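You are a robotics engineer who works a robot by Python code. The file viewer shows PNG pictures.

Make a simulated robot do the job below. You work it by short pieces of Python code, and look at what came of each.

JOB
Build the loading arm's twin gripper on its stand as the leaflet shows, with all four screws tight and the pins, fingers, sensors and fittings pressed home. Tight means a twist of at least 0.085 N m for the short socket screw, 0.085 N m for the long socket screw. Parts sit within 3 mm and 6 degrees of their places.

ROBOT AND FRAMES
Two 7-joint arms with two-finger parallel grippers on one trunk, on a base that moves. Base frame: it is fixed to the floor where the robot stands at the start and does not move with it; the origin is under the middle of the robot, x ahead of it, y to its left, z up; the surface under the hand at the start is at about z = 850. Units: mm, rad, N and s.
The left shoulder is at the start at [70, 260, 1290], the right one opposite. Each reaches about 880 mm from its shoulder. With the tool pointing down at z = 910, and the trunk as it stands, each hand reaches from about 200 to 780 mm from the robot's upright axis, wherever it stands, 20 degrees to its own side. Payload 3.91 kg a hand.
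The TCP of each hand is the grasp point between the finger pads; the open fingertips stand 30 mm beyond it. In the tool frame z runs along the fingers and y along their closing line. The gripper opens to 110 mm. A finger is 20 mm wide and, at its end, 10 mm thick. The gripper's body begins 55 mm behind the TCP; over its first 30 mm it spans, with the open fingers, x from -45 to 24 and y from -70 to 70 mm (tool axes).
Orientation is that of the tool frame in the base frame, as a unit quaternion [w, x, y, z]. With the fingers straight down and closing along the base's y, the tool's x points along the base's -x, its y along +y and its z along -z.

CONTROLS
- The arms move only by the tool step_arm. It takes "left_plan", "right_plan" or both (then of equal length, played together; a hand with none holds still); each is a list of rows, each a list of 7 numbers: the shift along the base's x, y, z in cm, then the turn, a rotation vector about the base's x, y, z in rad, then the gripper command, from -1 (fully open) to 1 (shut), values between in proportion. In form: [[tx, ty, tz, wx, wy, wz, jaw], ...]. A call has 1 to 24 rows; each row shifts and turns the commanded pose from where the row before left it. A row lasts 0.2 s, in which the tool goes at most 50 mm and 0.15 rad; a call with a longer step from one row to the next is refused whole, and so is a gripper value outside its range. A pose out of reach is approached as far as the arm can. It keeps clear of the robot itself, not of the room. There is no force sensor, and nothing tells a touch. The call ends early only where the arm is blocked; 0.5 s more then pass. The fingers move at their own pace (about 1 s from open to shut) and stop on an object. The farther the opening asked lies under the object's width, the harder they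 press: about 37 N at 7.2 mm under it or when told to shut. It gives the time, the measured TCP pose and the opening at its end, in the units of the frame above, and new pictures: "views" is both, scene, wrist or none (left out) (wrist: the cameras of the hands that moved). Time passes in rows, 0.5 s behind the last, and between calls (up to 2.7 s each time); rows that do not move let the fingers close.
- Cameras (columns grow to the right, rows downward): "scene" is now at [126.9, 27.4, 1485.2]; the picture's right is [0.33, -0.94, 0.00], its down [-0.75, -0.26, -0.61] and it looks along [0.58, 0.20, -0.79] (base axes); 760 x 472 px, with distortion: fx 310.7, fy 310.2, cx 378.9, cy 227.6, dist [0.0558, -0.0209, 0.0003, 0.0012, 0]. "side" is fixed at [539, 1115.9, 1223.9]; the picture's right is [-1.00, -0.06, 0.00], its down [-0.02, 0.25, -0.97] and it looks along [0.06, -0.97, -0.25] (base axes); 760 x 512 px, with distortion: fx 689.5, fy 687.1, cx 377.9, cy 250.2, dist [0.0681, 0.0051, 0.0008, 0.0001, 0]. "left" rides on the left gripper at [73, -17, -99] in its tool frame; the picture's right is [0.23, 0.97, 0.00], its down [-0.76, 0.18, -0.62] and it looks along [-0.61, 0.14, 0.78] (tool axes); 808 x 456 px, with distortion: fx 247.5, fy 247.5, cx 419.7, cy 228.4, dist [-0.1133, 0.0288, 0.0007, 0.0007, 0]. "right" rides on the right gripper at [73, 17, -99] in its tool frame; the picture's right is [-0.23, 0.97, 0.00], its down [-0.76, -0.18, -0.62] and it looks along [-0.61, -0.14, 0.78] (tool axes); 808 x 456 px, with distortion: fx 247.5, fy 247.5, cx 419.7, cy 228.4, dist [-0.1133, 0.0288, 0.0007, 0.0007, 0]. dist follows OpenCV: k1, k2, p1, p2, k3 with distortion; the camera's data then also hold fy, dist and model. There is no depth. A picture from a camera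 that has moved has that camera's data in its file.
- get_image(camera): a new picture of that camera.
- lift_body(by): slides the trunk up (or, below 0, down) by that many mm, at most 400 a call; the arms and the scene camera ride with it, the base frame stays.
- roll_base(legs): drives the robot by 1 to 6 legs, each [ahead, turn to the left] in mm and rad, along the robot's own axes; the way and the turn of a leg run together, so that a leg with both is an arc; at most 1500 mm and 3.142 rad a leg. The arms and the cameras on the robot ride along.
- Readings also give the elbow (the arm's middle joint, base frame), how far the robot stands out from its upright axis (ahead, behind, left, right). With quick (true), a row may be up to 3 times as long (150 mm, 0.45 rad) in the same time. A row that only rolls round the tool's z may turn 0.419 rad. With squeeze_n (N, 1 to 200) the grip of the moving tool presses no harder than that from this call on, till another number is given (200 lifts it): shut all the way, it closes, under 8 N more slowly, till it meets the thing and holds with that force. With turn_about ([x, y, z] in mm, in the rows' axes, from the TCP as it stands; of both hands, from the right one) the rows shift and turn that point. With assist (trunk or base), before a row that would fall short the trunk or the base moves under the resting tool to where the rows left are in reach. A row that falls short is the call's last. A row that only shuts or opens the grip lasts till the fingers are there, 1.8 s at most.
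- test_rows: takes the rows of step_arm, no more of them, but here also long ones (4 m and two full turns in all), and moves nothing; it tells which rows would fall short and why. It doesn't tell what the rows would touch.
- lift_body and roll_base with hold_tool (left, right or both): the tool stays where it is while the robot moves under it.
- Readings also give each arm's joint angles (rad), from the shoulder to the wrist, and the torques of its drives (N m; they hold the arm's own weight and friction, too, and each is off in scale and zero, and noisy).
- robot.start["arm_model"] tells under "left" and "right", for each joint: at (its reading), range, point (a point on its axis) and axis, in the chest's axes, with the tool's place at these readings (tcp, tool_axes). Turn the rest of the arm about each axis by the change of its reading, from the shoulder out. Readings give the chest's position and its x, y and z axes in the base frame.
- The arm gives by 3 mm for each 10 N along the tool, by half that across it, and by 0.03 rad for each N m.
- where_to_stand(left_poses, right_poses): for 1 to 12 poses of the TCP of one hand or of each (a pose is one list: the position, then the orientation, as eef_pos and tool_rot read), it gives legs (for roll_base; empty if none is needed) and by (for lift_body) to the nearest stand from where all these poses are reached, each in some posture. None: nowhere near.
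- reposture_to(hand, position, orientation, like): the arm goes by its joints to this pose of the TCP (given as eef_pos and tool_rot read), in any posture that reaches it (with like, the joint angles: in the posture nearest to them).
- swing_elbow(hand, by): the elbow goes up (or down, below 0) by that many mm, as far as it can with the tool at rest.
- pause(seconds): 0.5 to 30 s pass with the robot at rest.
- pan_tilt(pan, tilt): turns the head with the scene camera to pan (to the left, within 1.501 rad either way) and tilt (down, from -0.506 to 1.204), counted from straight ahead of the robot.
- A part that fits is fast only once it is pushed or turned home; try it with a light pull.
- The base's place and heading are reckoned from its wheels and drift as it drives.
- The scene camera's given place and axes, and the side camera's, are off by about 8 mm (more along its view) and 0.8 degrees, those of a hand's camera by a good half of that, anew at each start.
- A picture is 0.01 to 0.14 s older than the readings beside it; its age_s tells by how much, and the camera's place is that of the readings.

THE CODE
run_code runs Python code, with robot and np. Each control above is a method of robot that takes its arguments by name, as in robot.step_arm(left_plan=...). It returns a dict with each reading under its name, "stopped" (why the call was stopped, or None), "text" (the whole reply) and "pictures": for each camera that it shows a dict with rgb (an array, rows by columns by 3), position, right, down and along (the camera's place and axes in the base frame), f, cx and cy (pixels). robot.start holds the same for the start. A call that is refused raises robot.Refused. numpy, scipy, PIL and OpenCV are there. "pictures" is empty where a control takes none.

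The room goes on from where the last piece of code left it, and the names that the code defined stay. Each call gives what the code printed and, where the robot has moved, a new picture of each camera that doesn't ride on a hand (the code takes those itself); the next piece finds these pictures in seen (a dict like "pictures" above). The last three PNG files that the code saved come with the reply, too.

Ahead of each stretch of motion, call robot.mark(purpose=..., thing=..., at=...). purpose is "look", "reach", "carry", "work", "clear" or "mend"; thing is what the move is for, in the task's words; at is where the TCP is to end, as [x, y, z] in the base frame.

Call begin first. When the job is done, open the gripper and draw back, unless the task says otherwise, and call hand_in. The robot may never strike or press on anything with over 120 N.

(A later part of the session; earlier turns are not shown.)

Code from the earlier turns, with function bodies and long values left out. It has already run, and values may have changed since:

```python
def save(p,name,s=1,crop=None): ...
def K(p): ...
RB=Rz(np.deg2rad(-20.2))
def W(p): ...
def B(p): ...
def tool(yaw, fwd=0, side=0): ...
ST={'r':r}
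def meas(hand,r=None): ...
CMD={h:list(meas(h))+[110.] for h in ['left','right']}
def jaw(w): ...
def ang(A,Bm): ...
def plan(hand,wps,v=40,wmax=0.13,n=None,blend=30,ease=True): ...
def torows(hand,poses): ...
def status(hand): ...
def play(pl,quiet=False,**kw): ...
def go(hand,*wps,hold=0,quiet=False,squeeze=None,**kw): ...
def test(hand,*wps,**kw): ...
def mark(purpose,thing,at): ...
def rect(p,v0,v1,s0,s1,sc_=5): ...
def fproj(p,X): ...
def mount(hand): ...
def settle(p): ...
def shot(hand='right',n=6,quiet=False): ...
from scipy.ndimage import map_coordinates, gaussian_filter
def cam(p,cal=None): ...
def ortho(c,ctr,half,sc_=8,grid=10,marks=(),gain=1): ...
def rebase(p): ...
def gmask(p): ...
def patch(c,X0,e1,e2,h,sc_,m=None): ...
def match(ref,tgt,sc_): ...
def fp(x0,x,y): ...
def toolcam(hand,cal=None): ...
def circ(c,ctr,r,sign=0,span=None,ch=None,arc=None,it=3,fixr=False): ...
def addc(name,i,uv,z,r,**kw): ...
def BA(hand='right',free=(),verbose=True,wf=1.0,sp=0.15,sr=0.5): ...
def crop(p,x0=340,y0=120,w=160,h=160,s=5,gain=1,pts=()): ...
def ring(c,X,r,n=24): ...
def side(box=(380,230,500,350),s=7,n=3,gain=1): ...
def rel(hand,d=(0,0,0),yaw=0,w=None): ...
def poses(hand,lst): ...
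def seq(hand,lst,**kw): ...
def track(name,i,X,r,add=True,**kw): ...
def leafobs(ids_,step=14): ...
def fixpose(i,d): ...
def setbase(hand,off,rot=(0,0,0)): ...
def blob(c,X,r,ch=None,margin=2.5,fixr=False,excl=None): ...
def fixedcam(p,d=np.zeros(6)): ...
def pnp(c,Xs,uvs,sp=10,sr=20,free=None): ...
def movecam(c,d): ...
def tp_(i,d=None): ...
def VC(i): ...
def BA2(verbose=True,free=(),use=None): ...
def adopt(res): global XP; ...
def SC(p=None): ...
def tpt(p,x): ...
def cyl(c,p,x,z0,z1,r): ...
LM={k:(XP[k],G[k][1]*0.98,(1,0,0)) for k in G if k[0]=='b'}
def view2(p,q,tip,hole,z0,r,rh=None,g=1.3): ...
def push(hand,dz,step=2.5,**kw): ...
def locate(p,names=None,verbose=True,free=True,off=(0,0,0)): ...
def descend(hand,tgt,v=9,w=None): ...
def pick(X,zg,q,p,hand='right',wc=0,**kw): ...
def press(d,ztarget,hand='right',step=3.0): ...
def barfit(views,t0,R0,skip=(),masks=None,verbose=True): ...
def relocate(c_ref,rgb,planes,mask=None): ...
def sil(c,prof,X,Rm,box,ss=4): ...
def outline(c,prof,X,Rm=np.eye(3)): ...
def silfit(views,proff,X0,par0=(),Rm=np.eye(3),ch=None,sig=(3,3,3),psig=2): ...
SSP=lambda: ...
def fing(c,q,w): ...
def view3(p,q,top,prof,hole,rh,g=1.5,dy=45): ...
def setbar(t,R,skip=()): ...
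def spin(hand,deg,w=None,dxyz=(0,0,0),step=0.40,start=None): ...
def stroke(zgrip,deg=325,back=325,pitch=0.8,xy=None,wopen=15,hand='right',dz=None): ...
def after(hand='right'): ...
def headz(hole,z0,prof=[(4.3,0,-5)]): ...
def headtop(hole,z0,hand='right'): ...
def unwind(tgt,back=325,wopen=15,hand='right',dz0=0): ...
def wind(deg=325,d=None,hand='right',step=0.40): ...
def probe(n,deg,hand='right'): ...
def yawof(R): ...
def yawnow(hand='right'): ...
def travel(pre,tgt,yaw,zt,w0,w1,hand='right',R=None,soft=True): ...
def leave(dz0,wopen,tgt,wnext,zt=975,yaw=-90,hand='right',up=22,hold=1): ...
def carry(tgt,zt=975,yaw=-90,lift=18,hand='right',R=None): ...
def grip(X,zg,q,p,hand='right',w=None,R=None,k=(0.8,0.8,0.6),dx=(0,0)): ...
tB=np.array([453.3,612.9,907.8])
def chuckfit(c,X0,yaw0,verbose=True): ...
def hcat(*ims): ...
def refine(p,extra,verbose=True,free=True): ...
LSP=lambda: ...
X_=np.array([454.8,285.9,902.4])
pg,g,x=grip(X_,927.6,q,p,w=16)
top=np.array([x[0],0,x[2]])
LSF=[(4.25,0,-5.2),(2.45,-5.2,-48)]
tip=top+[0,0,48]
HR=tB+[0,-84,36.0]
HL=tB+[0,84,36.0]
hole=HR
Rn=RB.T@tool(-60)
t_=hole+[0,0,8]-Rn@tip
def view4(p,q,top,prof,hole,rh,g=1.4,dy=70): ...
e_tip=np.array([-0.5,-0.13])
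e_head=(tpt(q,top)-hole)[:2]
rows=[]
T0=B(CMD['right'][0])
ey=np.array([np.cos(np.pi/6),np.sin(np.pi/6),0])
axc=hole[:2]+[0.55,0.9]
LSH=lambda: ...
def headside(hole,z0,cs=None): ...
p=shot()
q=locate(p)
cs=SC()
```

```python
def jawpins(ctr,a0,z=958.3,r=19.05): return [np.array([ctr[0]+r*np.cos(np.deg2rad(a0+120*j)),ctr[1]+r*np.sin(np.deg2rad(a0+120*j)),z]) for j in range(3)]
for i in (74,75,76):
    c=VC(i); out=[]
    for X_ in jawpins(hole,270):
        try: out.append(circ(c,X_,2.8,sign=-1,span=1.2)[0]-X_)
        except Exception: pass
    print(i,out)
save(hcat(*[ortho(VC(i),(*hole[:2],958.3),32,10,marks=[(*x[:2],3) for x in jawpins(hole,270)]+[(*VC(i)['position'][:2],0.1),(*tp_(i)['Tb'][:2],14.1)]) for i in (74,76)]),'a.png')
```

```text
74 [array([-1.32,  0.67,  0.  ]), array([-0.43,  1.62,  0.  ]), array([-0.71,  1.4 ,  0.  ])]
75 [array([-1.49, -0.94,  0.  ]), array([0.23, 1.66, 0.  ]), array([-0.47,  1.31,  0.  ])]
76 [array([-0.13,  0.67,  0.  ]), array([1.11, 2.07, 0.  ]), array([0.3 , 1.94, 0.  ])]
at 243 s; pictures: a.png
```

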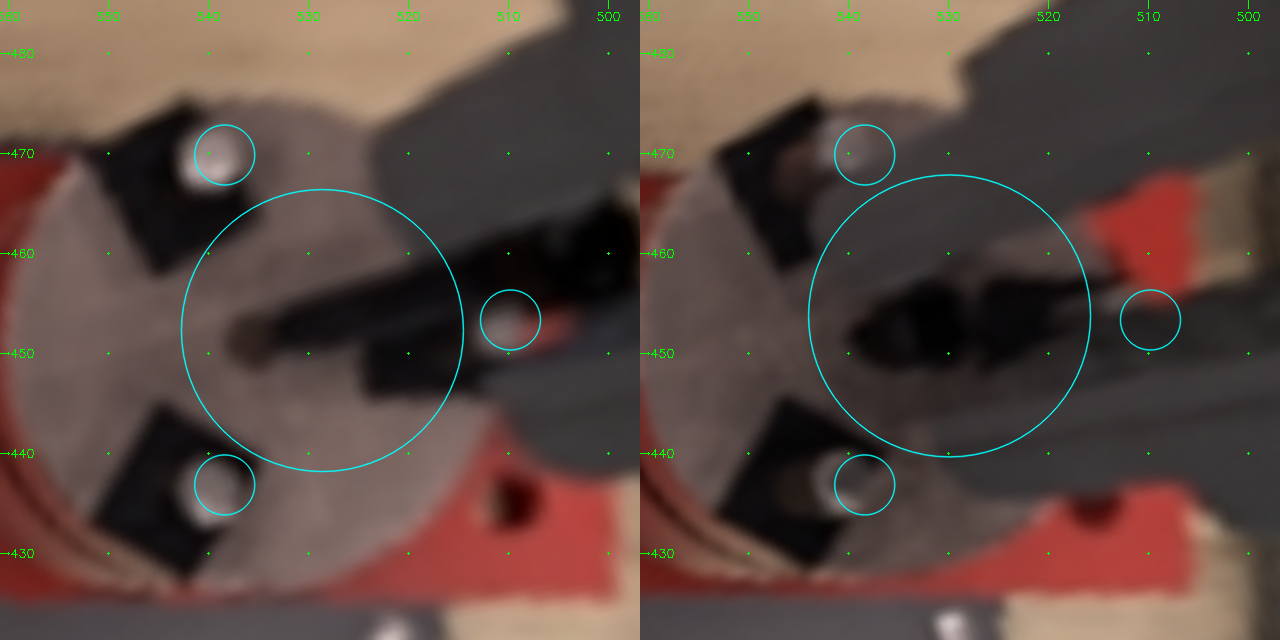

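```python
axc=np.array([453.8,529.2])
def fdrive(zhead,deg,load=4.0,hand='right',step=0.40):
    T,R,w=CMD[hand]; a=[(W((*axc,zhead+30-load)),R,0)]*2
    a+=spin(hand,-deg,start=a[-1],step=step); play({hand:a},quiet=True)
def fback(zhead,deg,hand='right',up=2.5):
    T,R,w=CMD[hand]; a=[(W((*axc,zhead+30+up)),R,0)]*2
    a+=spin(hand,deg,start=a[-1]); play({hand:a},quiet=True)
seq('right',[((*axc,988),None,0),(None,None,0)],quiet=True)
fdrive(954.5,270); p,q=after()
fback(954.0,285); p,q=after(); cs=SC(); print('head',headside(hole,953.5,cs))
u=fproj(cs,hole); save(crop(cs,int(u[0])-30,int(u[1])-35,60,50,14,1.3),'a.png')
```

```text
true [453.17 529.23 984.07] cmd [453.8 529.2 980.5] rotlag [-1.43  0.43 -4.68] tq [17.96, -0.74, 6.93, 0.21, 0.29, -0.24, -0.27] w 0.0 q7 2.66
true [452.55 529.32 987.02] cmd [453.8 529.2 986.5] rotlag [ 2.21 -2.88 -1.79] tq [22.1, 1.48, 7.31, -1.53, 0.06, -0.03, -0.21] w 0.0 q7 -2.218
head 952.1499999999985
at 251 s; pictures: scene, side, a.png
```

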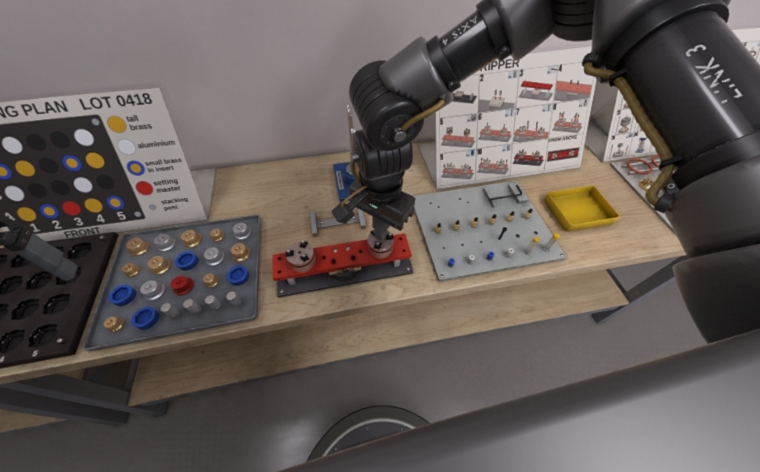

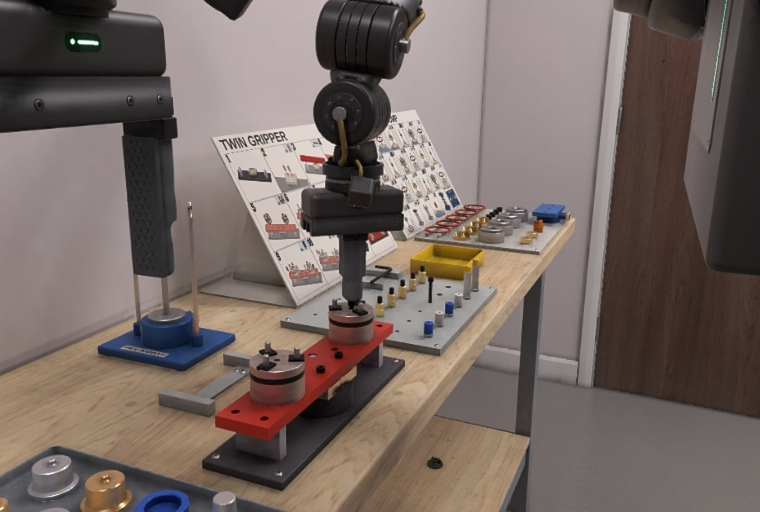

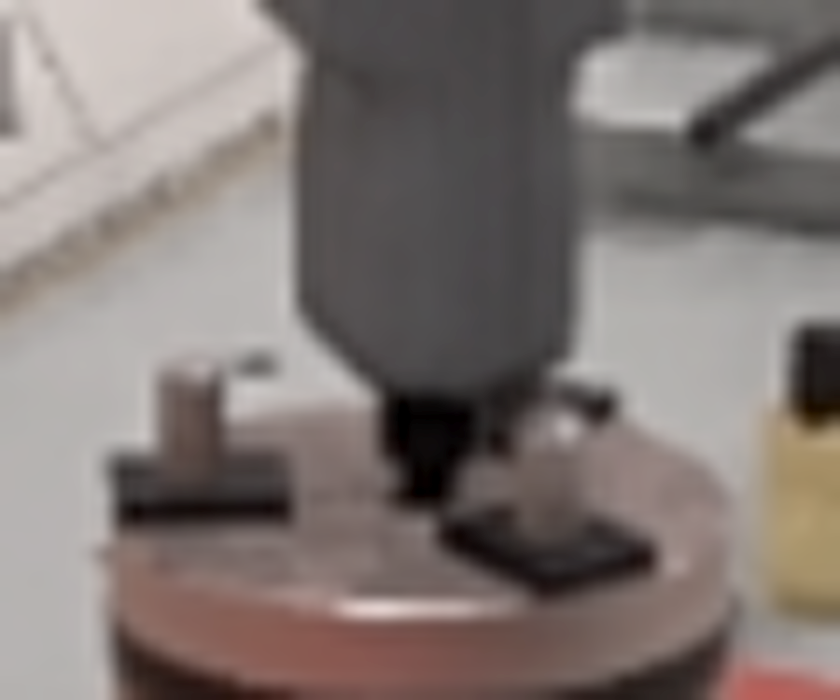

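```python
zh=954.0; axc=np.array([454.1,529.2])
fdrive(zh,285); p,q=after(); zh=q['Tb'][2]-30
fback(zh,285); fdrive(zh,285); p,q=after(); zh=q['Tb'][2]-30
cs=SC(); save(crop(cs,int(u[0])-30,int(u[1])-35,60,50,14,1.3),'a.png')
```

```text
true [453.19 529.09 983.21] cmd [454.1 529.2 980. ] rotlag [-4.39  0.24  1.13] tq [18.88, 1.79, 6.82, -0.84, 0.35, -0.18, -0.2] w 0.0 q7 2.665
true [452.99 529.32 982.47] cmd [454.1  529.2  979.21] rotlag [-1.16  2.84 -3.38] tq [18.86, 1.43, 7.02, -0.86, -0.02, -0.63, -0.16] w 0.0 q7 2.656
at 261 s; pictures: scene, side, a.png
```

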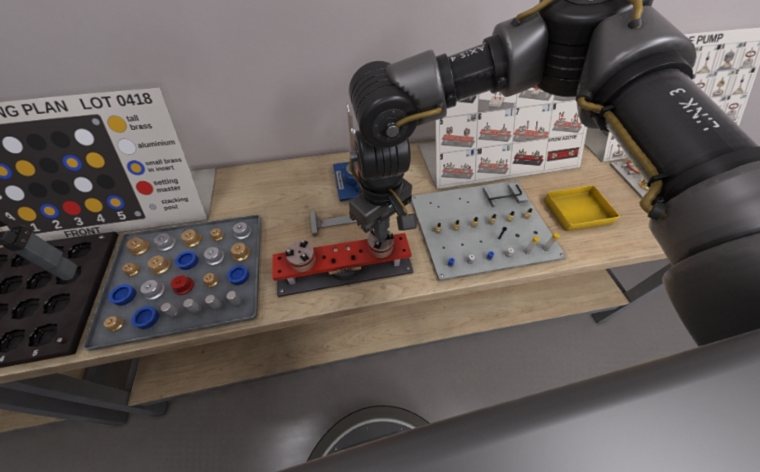

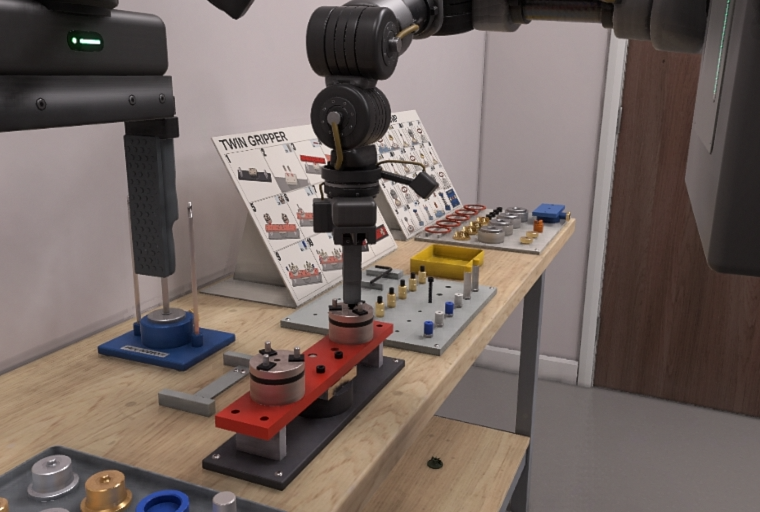

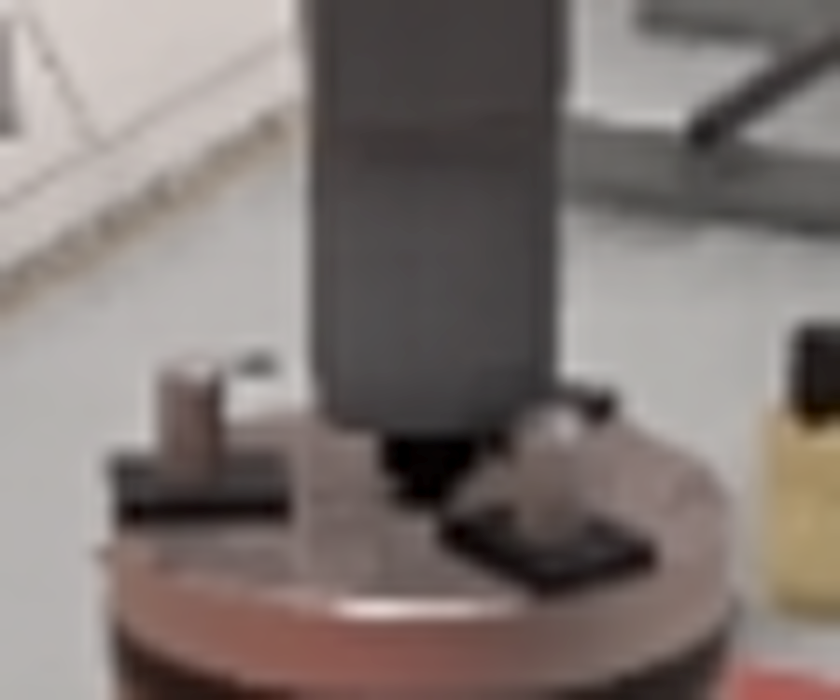

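```python
axc=np.array([454.4,529.1])
for k in range(4):
    fback(zh,285); fdrive(zh,285); p,q=after(); zh=q['Tb'][2]-30
cs=SC(); save(crop(cs,int(u[0])-30,int(u[1])-35,60,50,14,1.3),'a.png')
```

```text
true [453.28 529.53 981.64] cmd [454.4  529.1  978.47] rotlag [-0.05 -0.47 -0.37] tq [18.91, 1.08, 6.39, -0.42, -0.03, -0.11, -0.14] w 0.0 q7 2.662
true [453.09 528.95 980.97] cmd [454.4  529.1  977.64] rotlag [-2.06 -1.19 -0.68] tq [20.67, 1.55, 8.24, 0.2, 0.21, -0.32, -0.06] w 0.0 q7 2.658
true [453.13 529.66 980.17] cmd [454.4  529.1  976.97] rotlag [-3.85  0.01  2.31] tq [19.86, 2.2, 6.87, -1.15, -0.14, -0.5, -0.19] w 0.0 q7 2.655
true [451.44 529.06 979.78] cmd [454.4  529.1  976.17] rotlag [-2.74 -1.96 -4.66] tq [18.46, 2.15, 6.72, -0.07, -0.24, -0.72, -0.23] w 0.0 q7 2.663
at 289 s; pictures: scene, side, a.png
```

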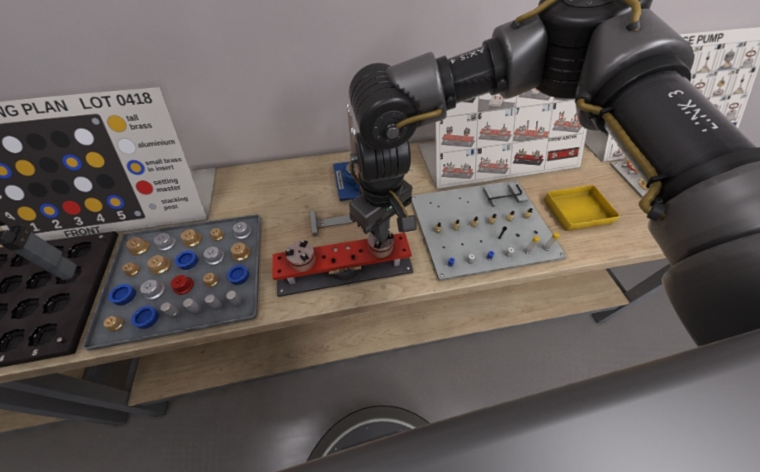

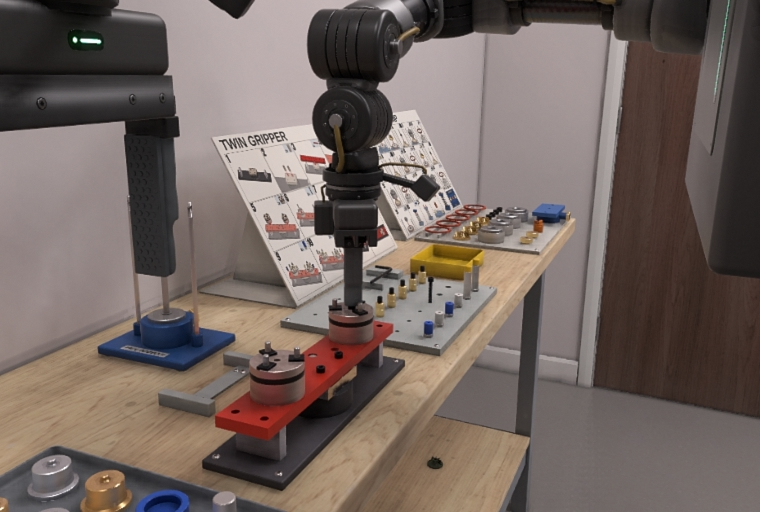

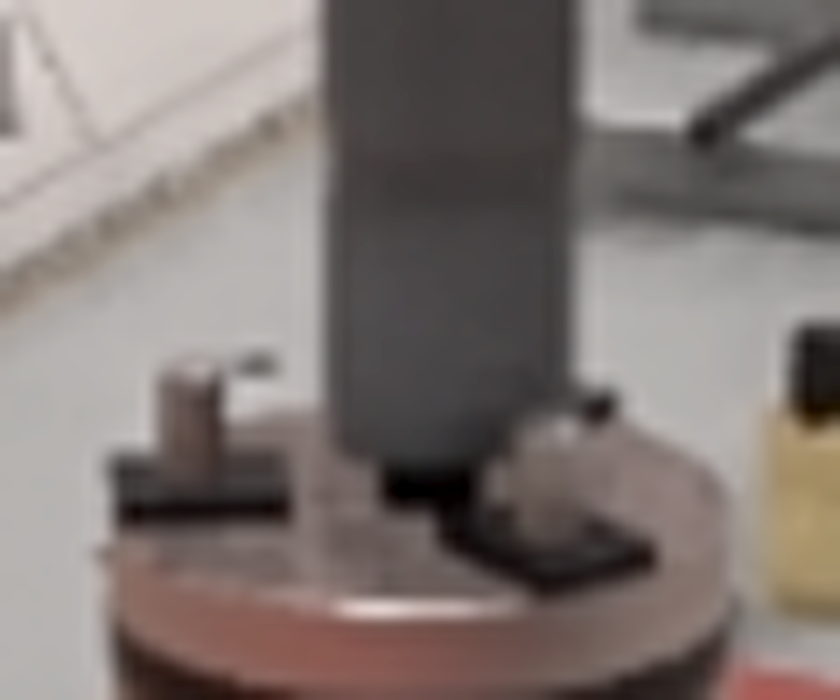

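```python
T,R,w=CMD['right']; a=[(W((*axc,983)),R,0),(W((*axc,990)),R,0)]; a+=spin('right',-46-yawnow(),w=11.3,start=a[-1]); R=a[-1][1]
a+=[(W((454.2,529.0,z)),R,11.3) for z in (985,981,978.5,977.0)]
play({'right':a},quiet=True)
p,q=after(); save(view4(p,q,(hole+[0,0,5.3]-q['Tb'])@q['Rb'],LSF[:1],hole,3.1,dy=40),'a.png')
```

```text
true [452.51 529.26 977.79] cmd [454.2 529.  977. ] rotlag [ 0.71  0.68 -0.77] tq [21.49, 1.61, 6.87, -0.68, 0.05, -0.2, -0.23] w 11.0 q7 -2.225
at 293 s; pictures: scene, side, a.png
```

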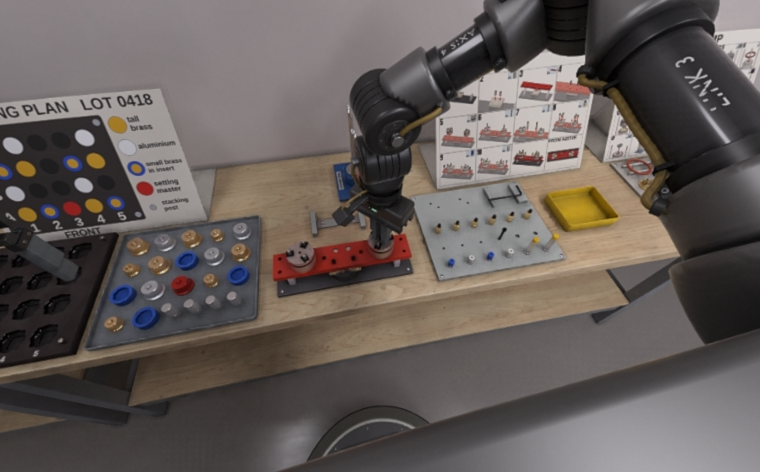

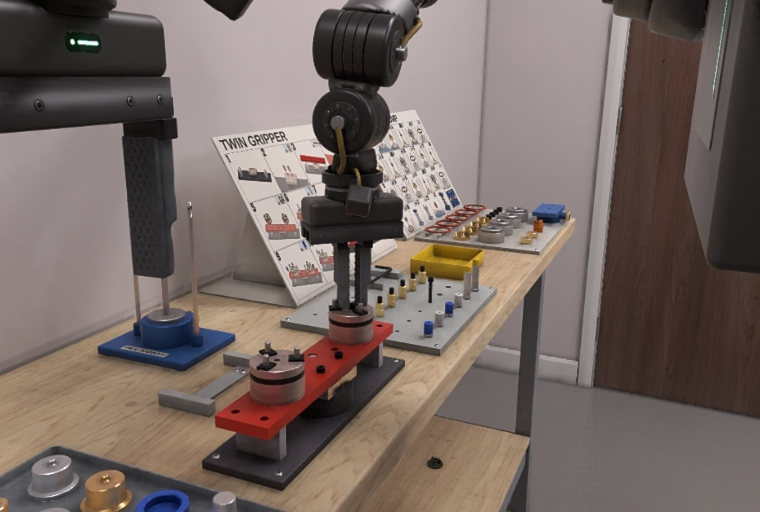

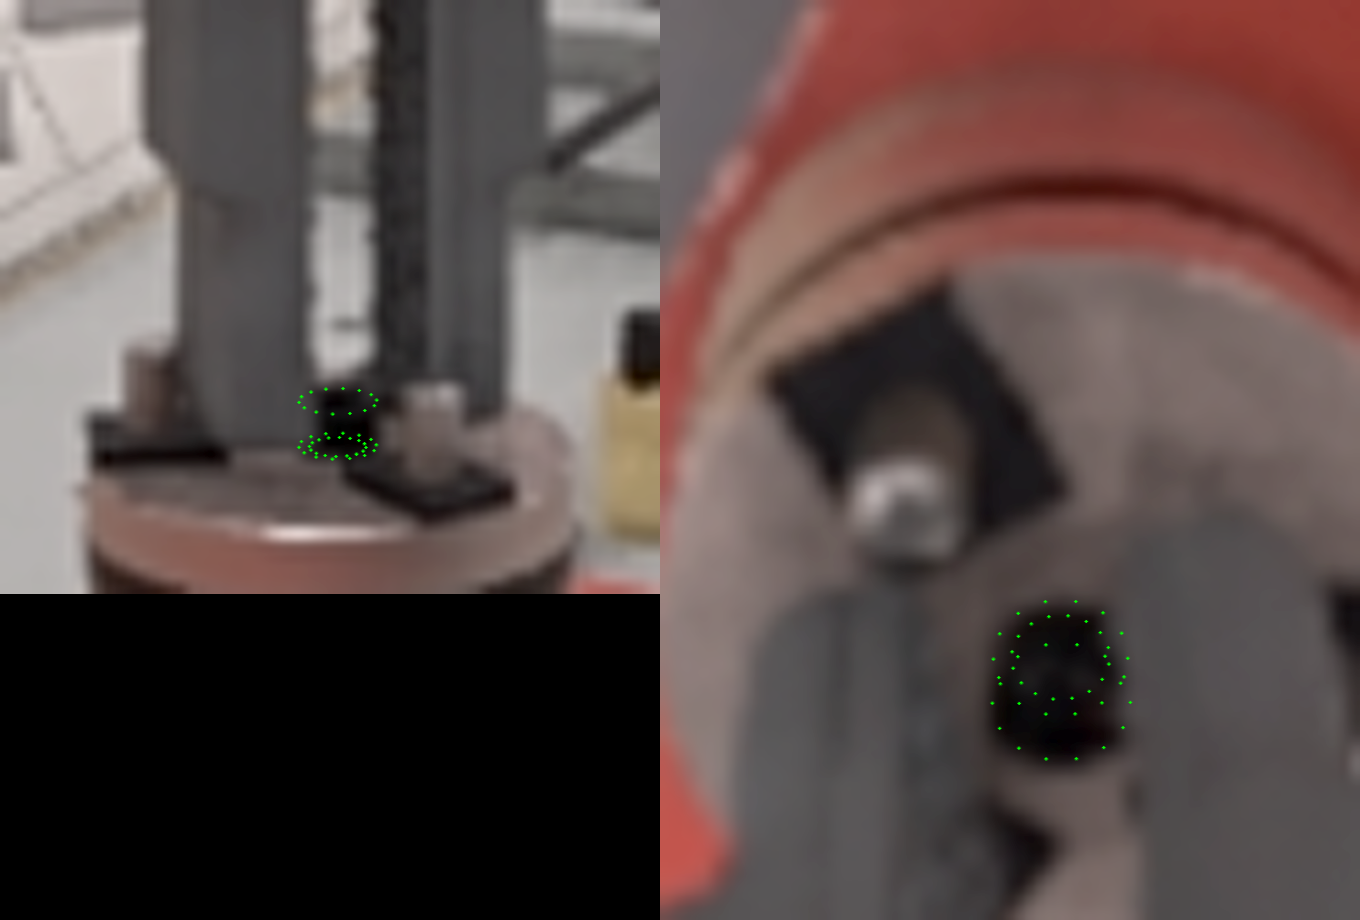

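```python
seq('right',[rel('right',(0.6,-0.2,-0.2)),(None,None,0)],quiet=True); p,q=after()
probe(4,8); p,q=after()
save(view4(p,q,(hole+[0,0,5.3]-q['Tb'])@q['Rb'],LSF[:1],hole,3.1,dy=40),'a.png')
```

```text
true [453.4  529.07 977.16] cmd [454.8 528.8 976.8] rotlag [3.42 0.38 2.32] tq [22.19, 2.93, 6.61, -0.51, -0.52, 0.01, -0.12] w 7.7 q7 -2.231
    8 w 7.7 tq7 -0.05 lag 0.8 2.5
   16 w 8.2 tq7 -0.06 lag 2.6 1.7
   24 w 8.3 tq7 -0.17 lag 3.5 0.5
   32 w 8.4 tq7 -0.22 lag 0.2 -1.3
true [453.56 527.69 978.99] cmd [454.8 528.8 976.8] rotlag [-3.58 -0.53 -1.25] tq [21.93, 1.73, 8.6, -1.28, 0.85, -0.52, -0.22] w 8.4 q7 -1.689
at 296 s; pictures: scene, side, a.png
```

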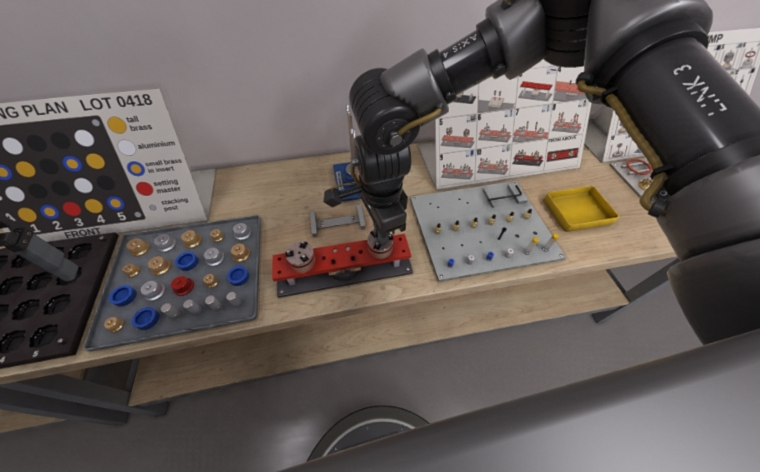

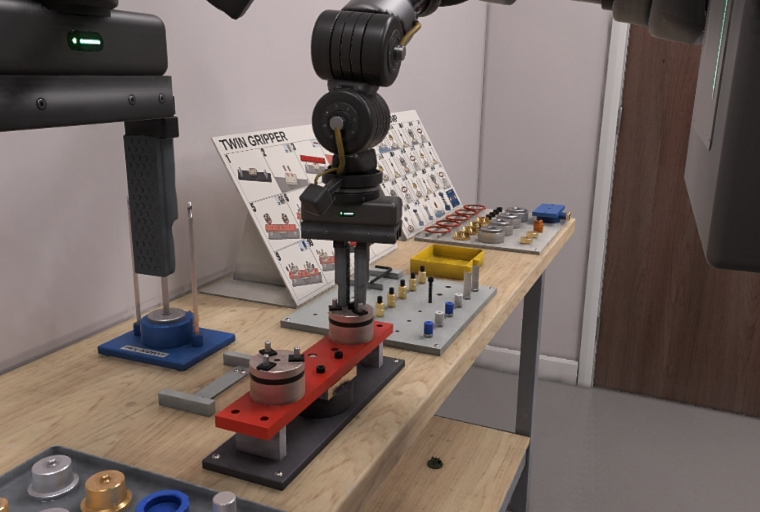

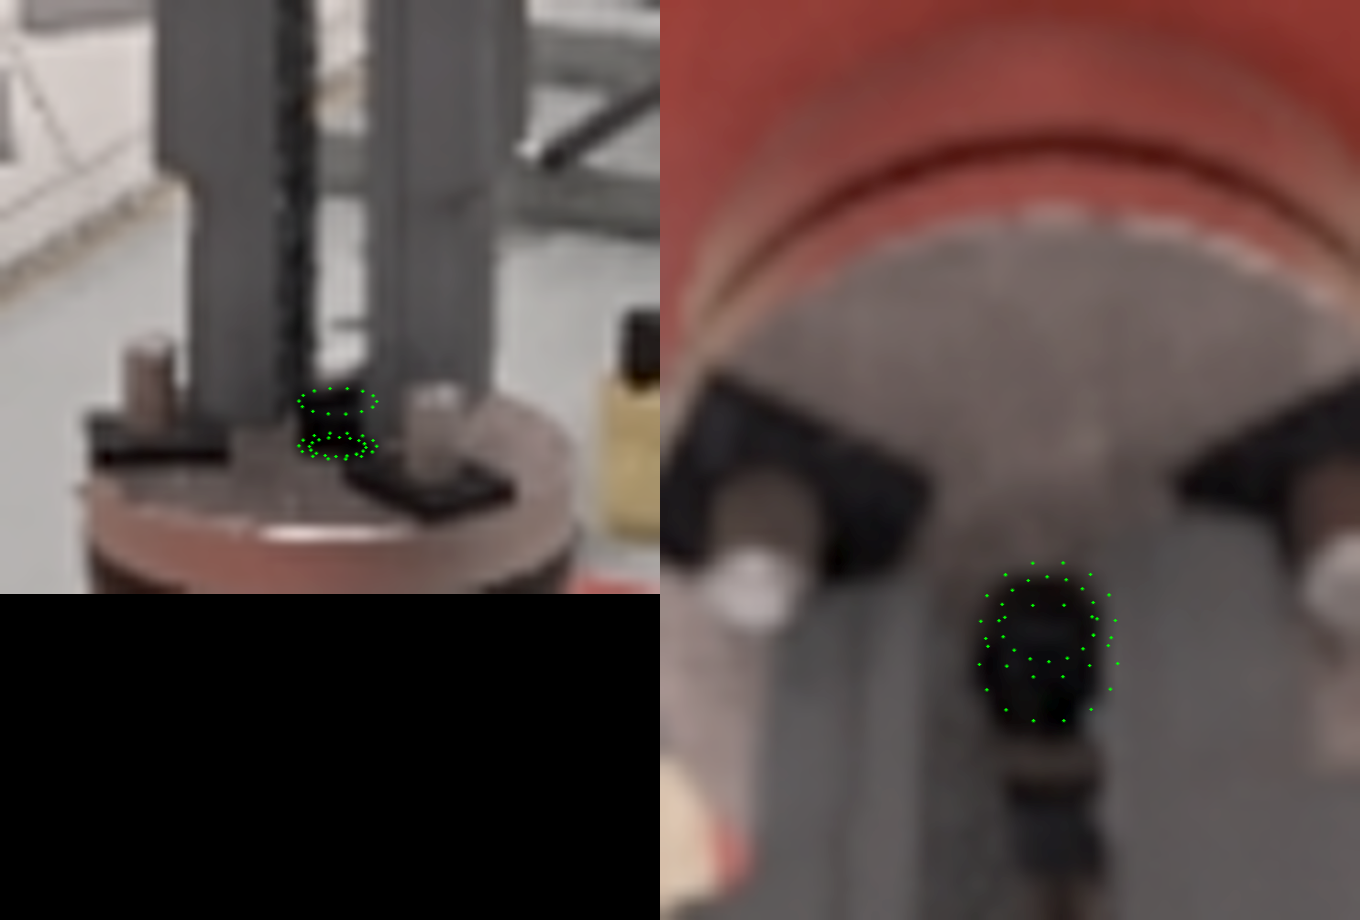

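```python
LM['t_ls1']=(np.array([454.65,285.8,860.8]),2.9,None); LM.pop('ls2')
X_=np.array([454.6,239.7,902.4])
mark('reach','second long socket screw',(*X_[:2],928))
T0=B(CMD['right'][0])
pre=poses('right',[(T0,None,11.5),(None,None,11.5),(T0+[0,0,4],None,11.5),(T0+[0,0,14],None,11.5),(T0+[0,0,26],None,11.5)])
travel(pre,(X_[0]+0.5,X_[1],948),-60,1005,11.5,17,soft=False)
p=shot(); q=locate(p); cs=SC()
Xs=silfit([cam(q)],LSP,X_,sig=(3,3,0.05))[0]; print(Xs,'head',headside(HR,949,cs))
u=fproj(cs,HR); save(hcat(crop(cs,int(u[0])-30,int(u[1])-25,60,60,12,1.3,[ring(cs,HR,4.3,10),ring(cs,HR+[0,0,5],4.3,10)]),crop(p,392,130,60,84,10,1.3,outline(cam(q),LSP(),Xs))),'a.png')
```

```text
right B=[454.33 237.81 948.1 ] err=[-0.77 -1.89  0.1 ] rot=[ 3.76 -1.36  0.29] w=17.8 q=[ 1.77  0.92 -2.2   1.88 -1.08 -0.02 -2.7 ]
shot 88 right [453.83 237.73 946.31] err [-1.27 -1.97 -1.69] rot [ 4.98 -2.88 -1.05]
  true [453.38 238.82 947.9 ] true-cmd [-1.72 -0.88 -0.1 ] corr [-0.45  1.09  1.59 -1.06  1.57  0.97] n 8  rms 0.24
[454.72 239.86 902.45] head 949.7999999999965
at 300 s; pictures: scene, side, a.png
```

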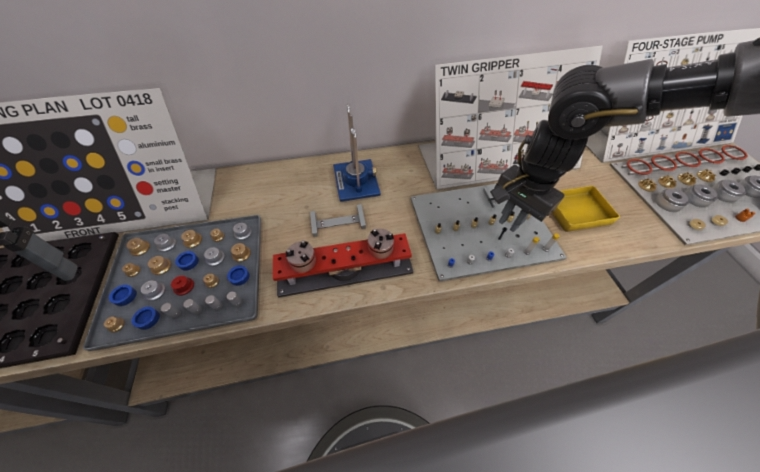

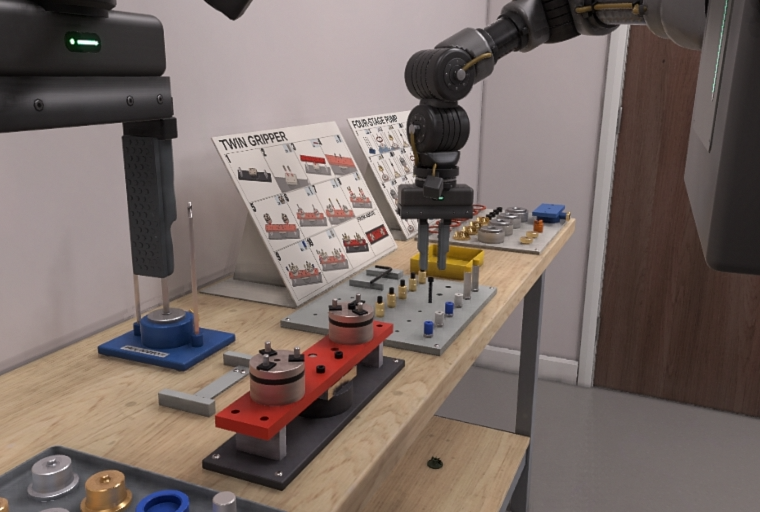

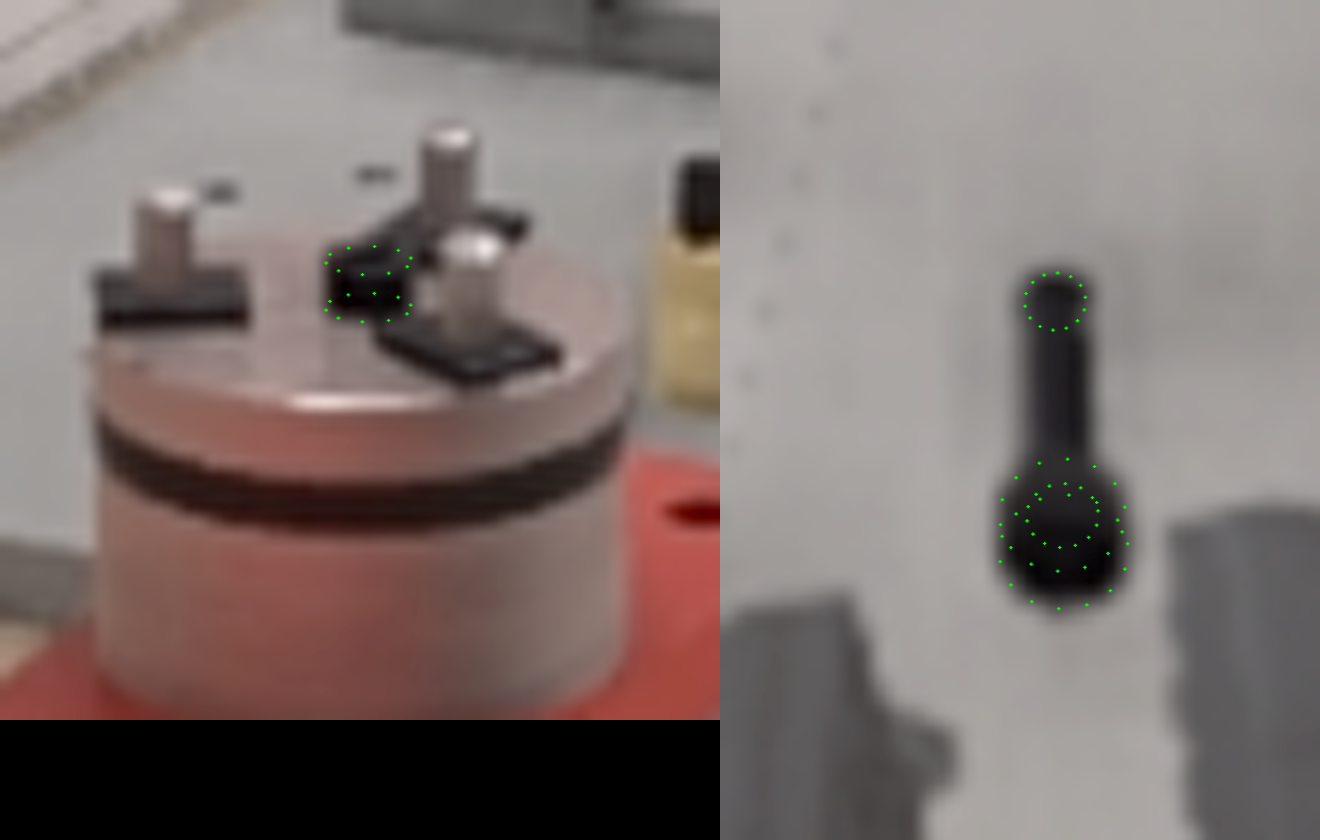

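```python
def grip(X,zg,q,p,hand='right',w=None,k=0.6,meas_=None):
    off=q['Tb']-B(p['cmd'][0]); tgt=np.array([X[0],X[1],zg])-k*off; R=tool(yawnow(hand).round())
    seq(hand,[(t,R,w) for t,_,_ in descend(hand,tgt)],quiet=True)
    p=shot(hand,quiet=True); q=locate(p,verbose=False); X=np.array(X,float)
    if meas_ is not None: X=meas_(cam(q),X)
    d=np.array([X[0],X[1],zg])-q['Tb']; d[2]*=0.5; print('  before shutting, off by',-d)
    seq(hand,([rel(hand,d)] if np.linalg.norm(d)>0.45 else [])+[(None,None,0)],quiet=True)
    p=shot(hand,quiet=True); g=locate(p,free=False); x=(X-g['Tb'])@g['Rb']; print('  part in tool',x,'w',p['w']); return p,g,x
X_=np.array([454.65,239.8,902.4])
pg,g,x=grip(X_,927.9,q,p,w=16)
top=np.array([x[0],0,x[2]]); LSF=[(4.25,0,-5.2),(2.45,-5.2,-48.7)]; tip=top+[0,0,48.7]; hole=HL+[-0.1,0,0]
mark('carry','second long socket screw',(hole[0],hole[1],980))
Rn=RB.T@tool(-60); t_=hole+[0.8,-0.3,9]-Rn@tip
carry(t_,zt=1050,yaw=-60,lift=18)
p=shot(); q=locate(p); print('tip-hole',tpt(q,tip)-hole)
save(view4(p,q,top,LSF,hole,3.1,dy=85),'a.png')
```

```text
before shutting, off by [0.06 0.32 0.69]
  true [454.84 239.34 928.09] true-cmd [-0.78 -0.67  0.82] corr [ 0.63  0.42  0.99 -0.45  1.72  1.08] n 8  rms 0.27
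  part in tool [ 0.44  0.01 25.69] w 9.0
right B=[ 453.34  696.9  1026.9 ] err=[-0.87  0.68 -0.29] rot=[ 0.    0.   -2.53] w=9.0 q=[ 1.8  -0.18 -1.92  1.45 -1.2   0.28 -1.98]
shot 91 right [ 453.64  696.49 1027.19] err [-0.58  0.27 -0.  ] rot [ 2.58  1.22 -1.08]
  true [ 453.8   696.1  1027.46] true-cmd [-0.42 -0.12  0.27] corr [ 0.16 -0.39  0.28 -0.08  0.06 -0.03] n 2 ['m_lf', 'm_ln'] rms 0.06
tip-hole [ 0.28 -0.23  9.28]
at 306 s; pictures: scene, side, a.png
```

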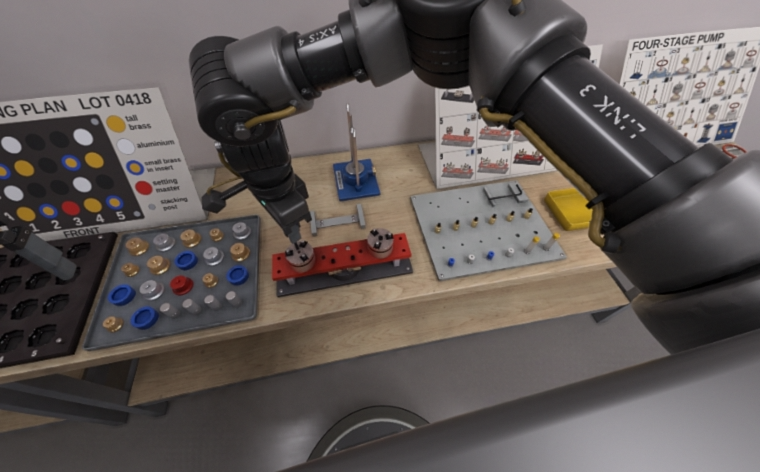

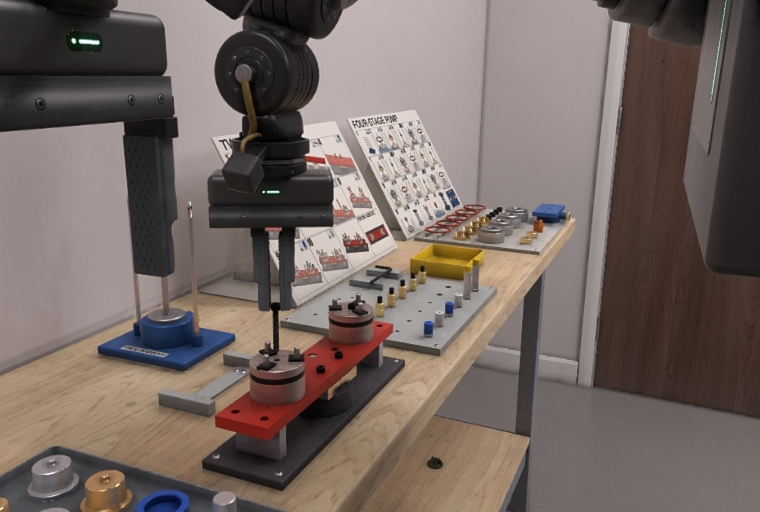

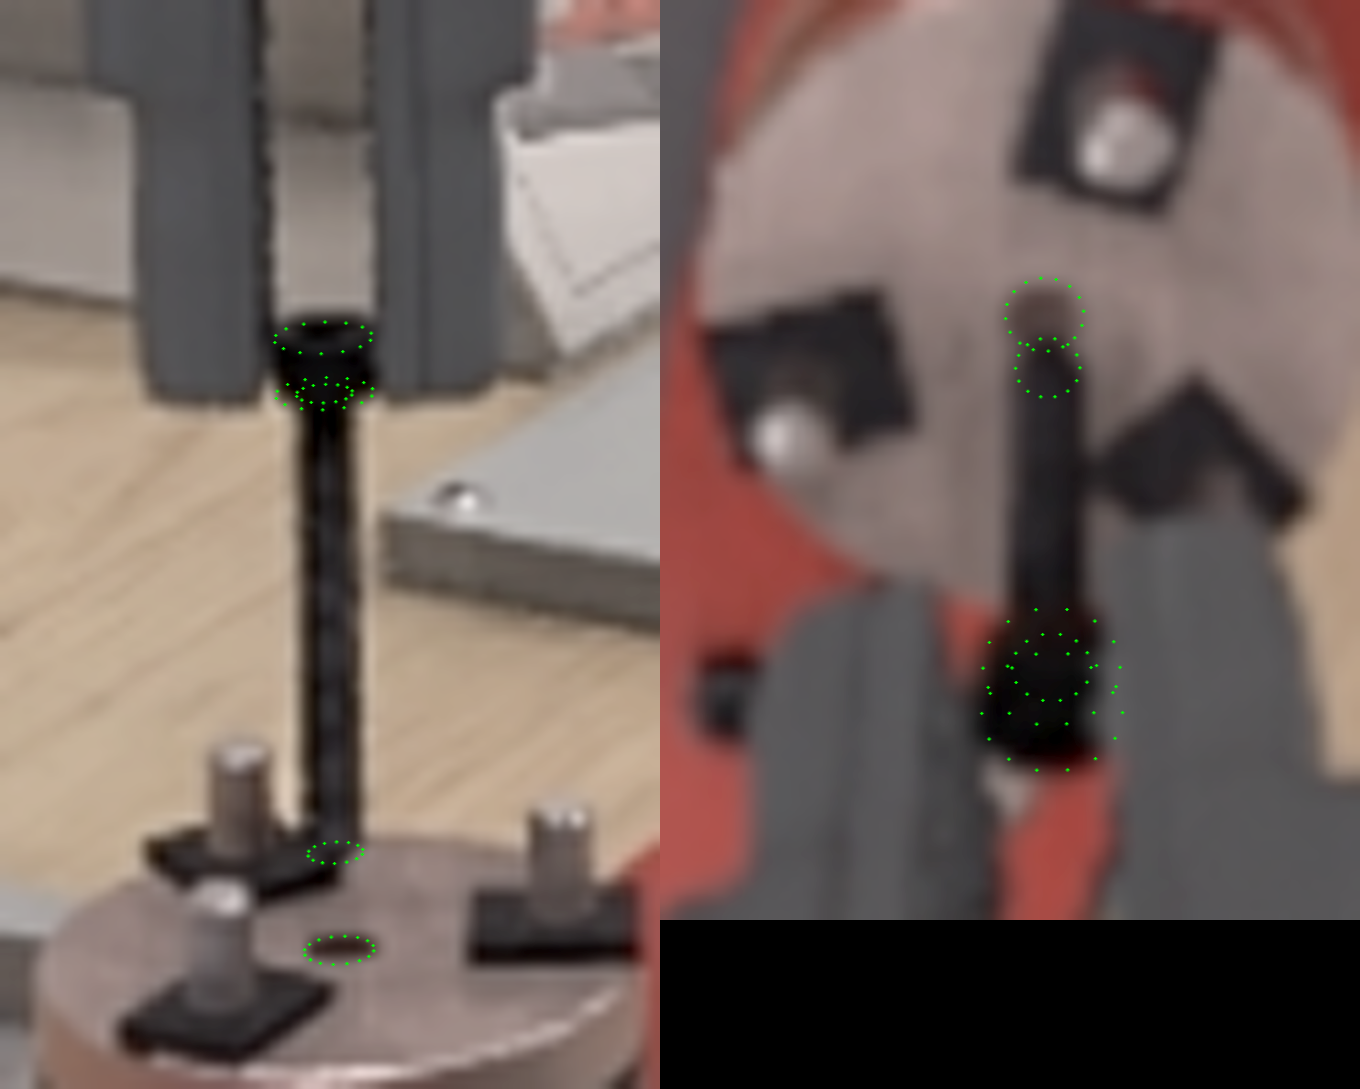

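```python
T0=B(CMD['right'][0]); e=np.array([0.4,0.0,0])
seq('right',[(T0-e-[0,0,dz],None,None) for dz in (3,6.5,10,15,21,27,33,39,44,47,48.5)],quiet=True)
p=shot(); q=locate(p,free=False); print('head-hole',tpt(q,top)-hole,ST['r']['right_joint torques'])
a=view4(p,q,top,LSF[:1],hole,3.1,dy=50)
T0=B(CMD['right'][0]); axc=hole[:2]+[0.5,0.0]
mark('work','second long socket screw',(hole[0],hole[1],984))
seq('right',[(T0+0.7*ey+[0,0,1],None,12.1),(None,None,12.1),(T0+0.7*ey+[0,0,5],None,12.1),((*axc,988.5),None,12.1)],quiet=True)
p=shot(); q=locate(p); cs=SC(); print('head top by side',headside(hole,954.5,cs))
save(np.vstack([a,view4(p,q,(hole+[0,0,10.7]-q['Tb'])@q['Rb'],LSF[:1],hole,3.1,dy=50)]),'a.png')
```

```text
shot 92 right [454.07 697.09 979.66] err [0.26 0.87 0.97] rot [ 1.32  1.99 -0.7 ]
  true [453.86 696.33 980.07] true-cmd [0.04 0.11 1.38] corr [-0.21 -0.76  0.41 -0.06  0.06  0.26] n 2 ['m_lf', 'm_ln'] rms 0.05
head-hole [ 0.39 -0.16 10.59] [20.86, 2.18, 7.93, -1.84, 0.17, -0.24, -0.35]
shot 93 right [452.34 695.95 989.91] err [-1.36 -0.95  1.41] rot [ 1.    0.81 -0.9 ]
  true [453.41 696.4  989.25] true-cmd [-0.29 -0.5   0.75] corr [ 1.06  0.45 -0.66 -0.02 -0.08  0.03] n 2 ['m_lf', 'm_ln'] rms 0.02
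head top by side 954.8999999999969
at 310 s; pictures: scene, side, a.png
```

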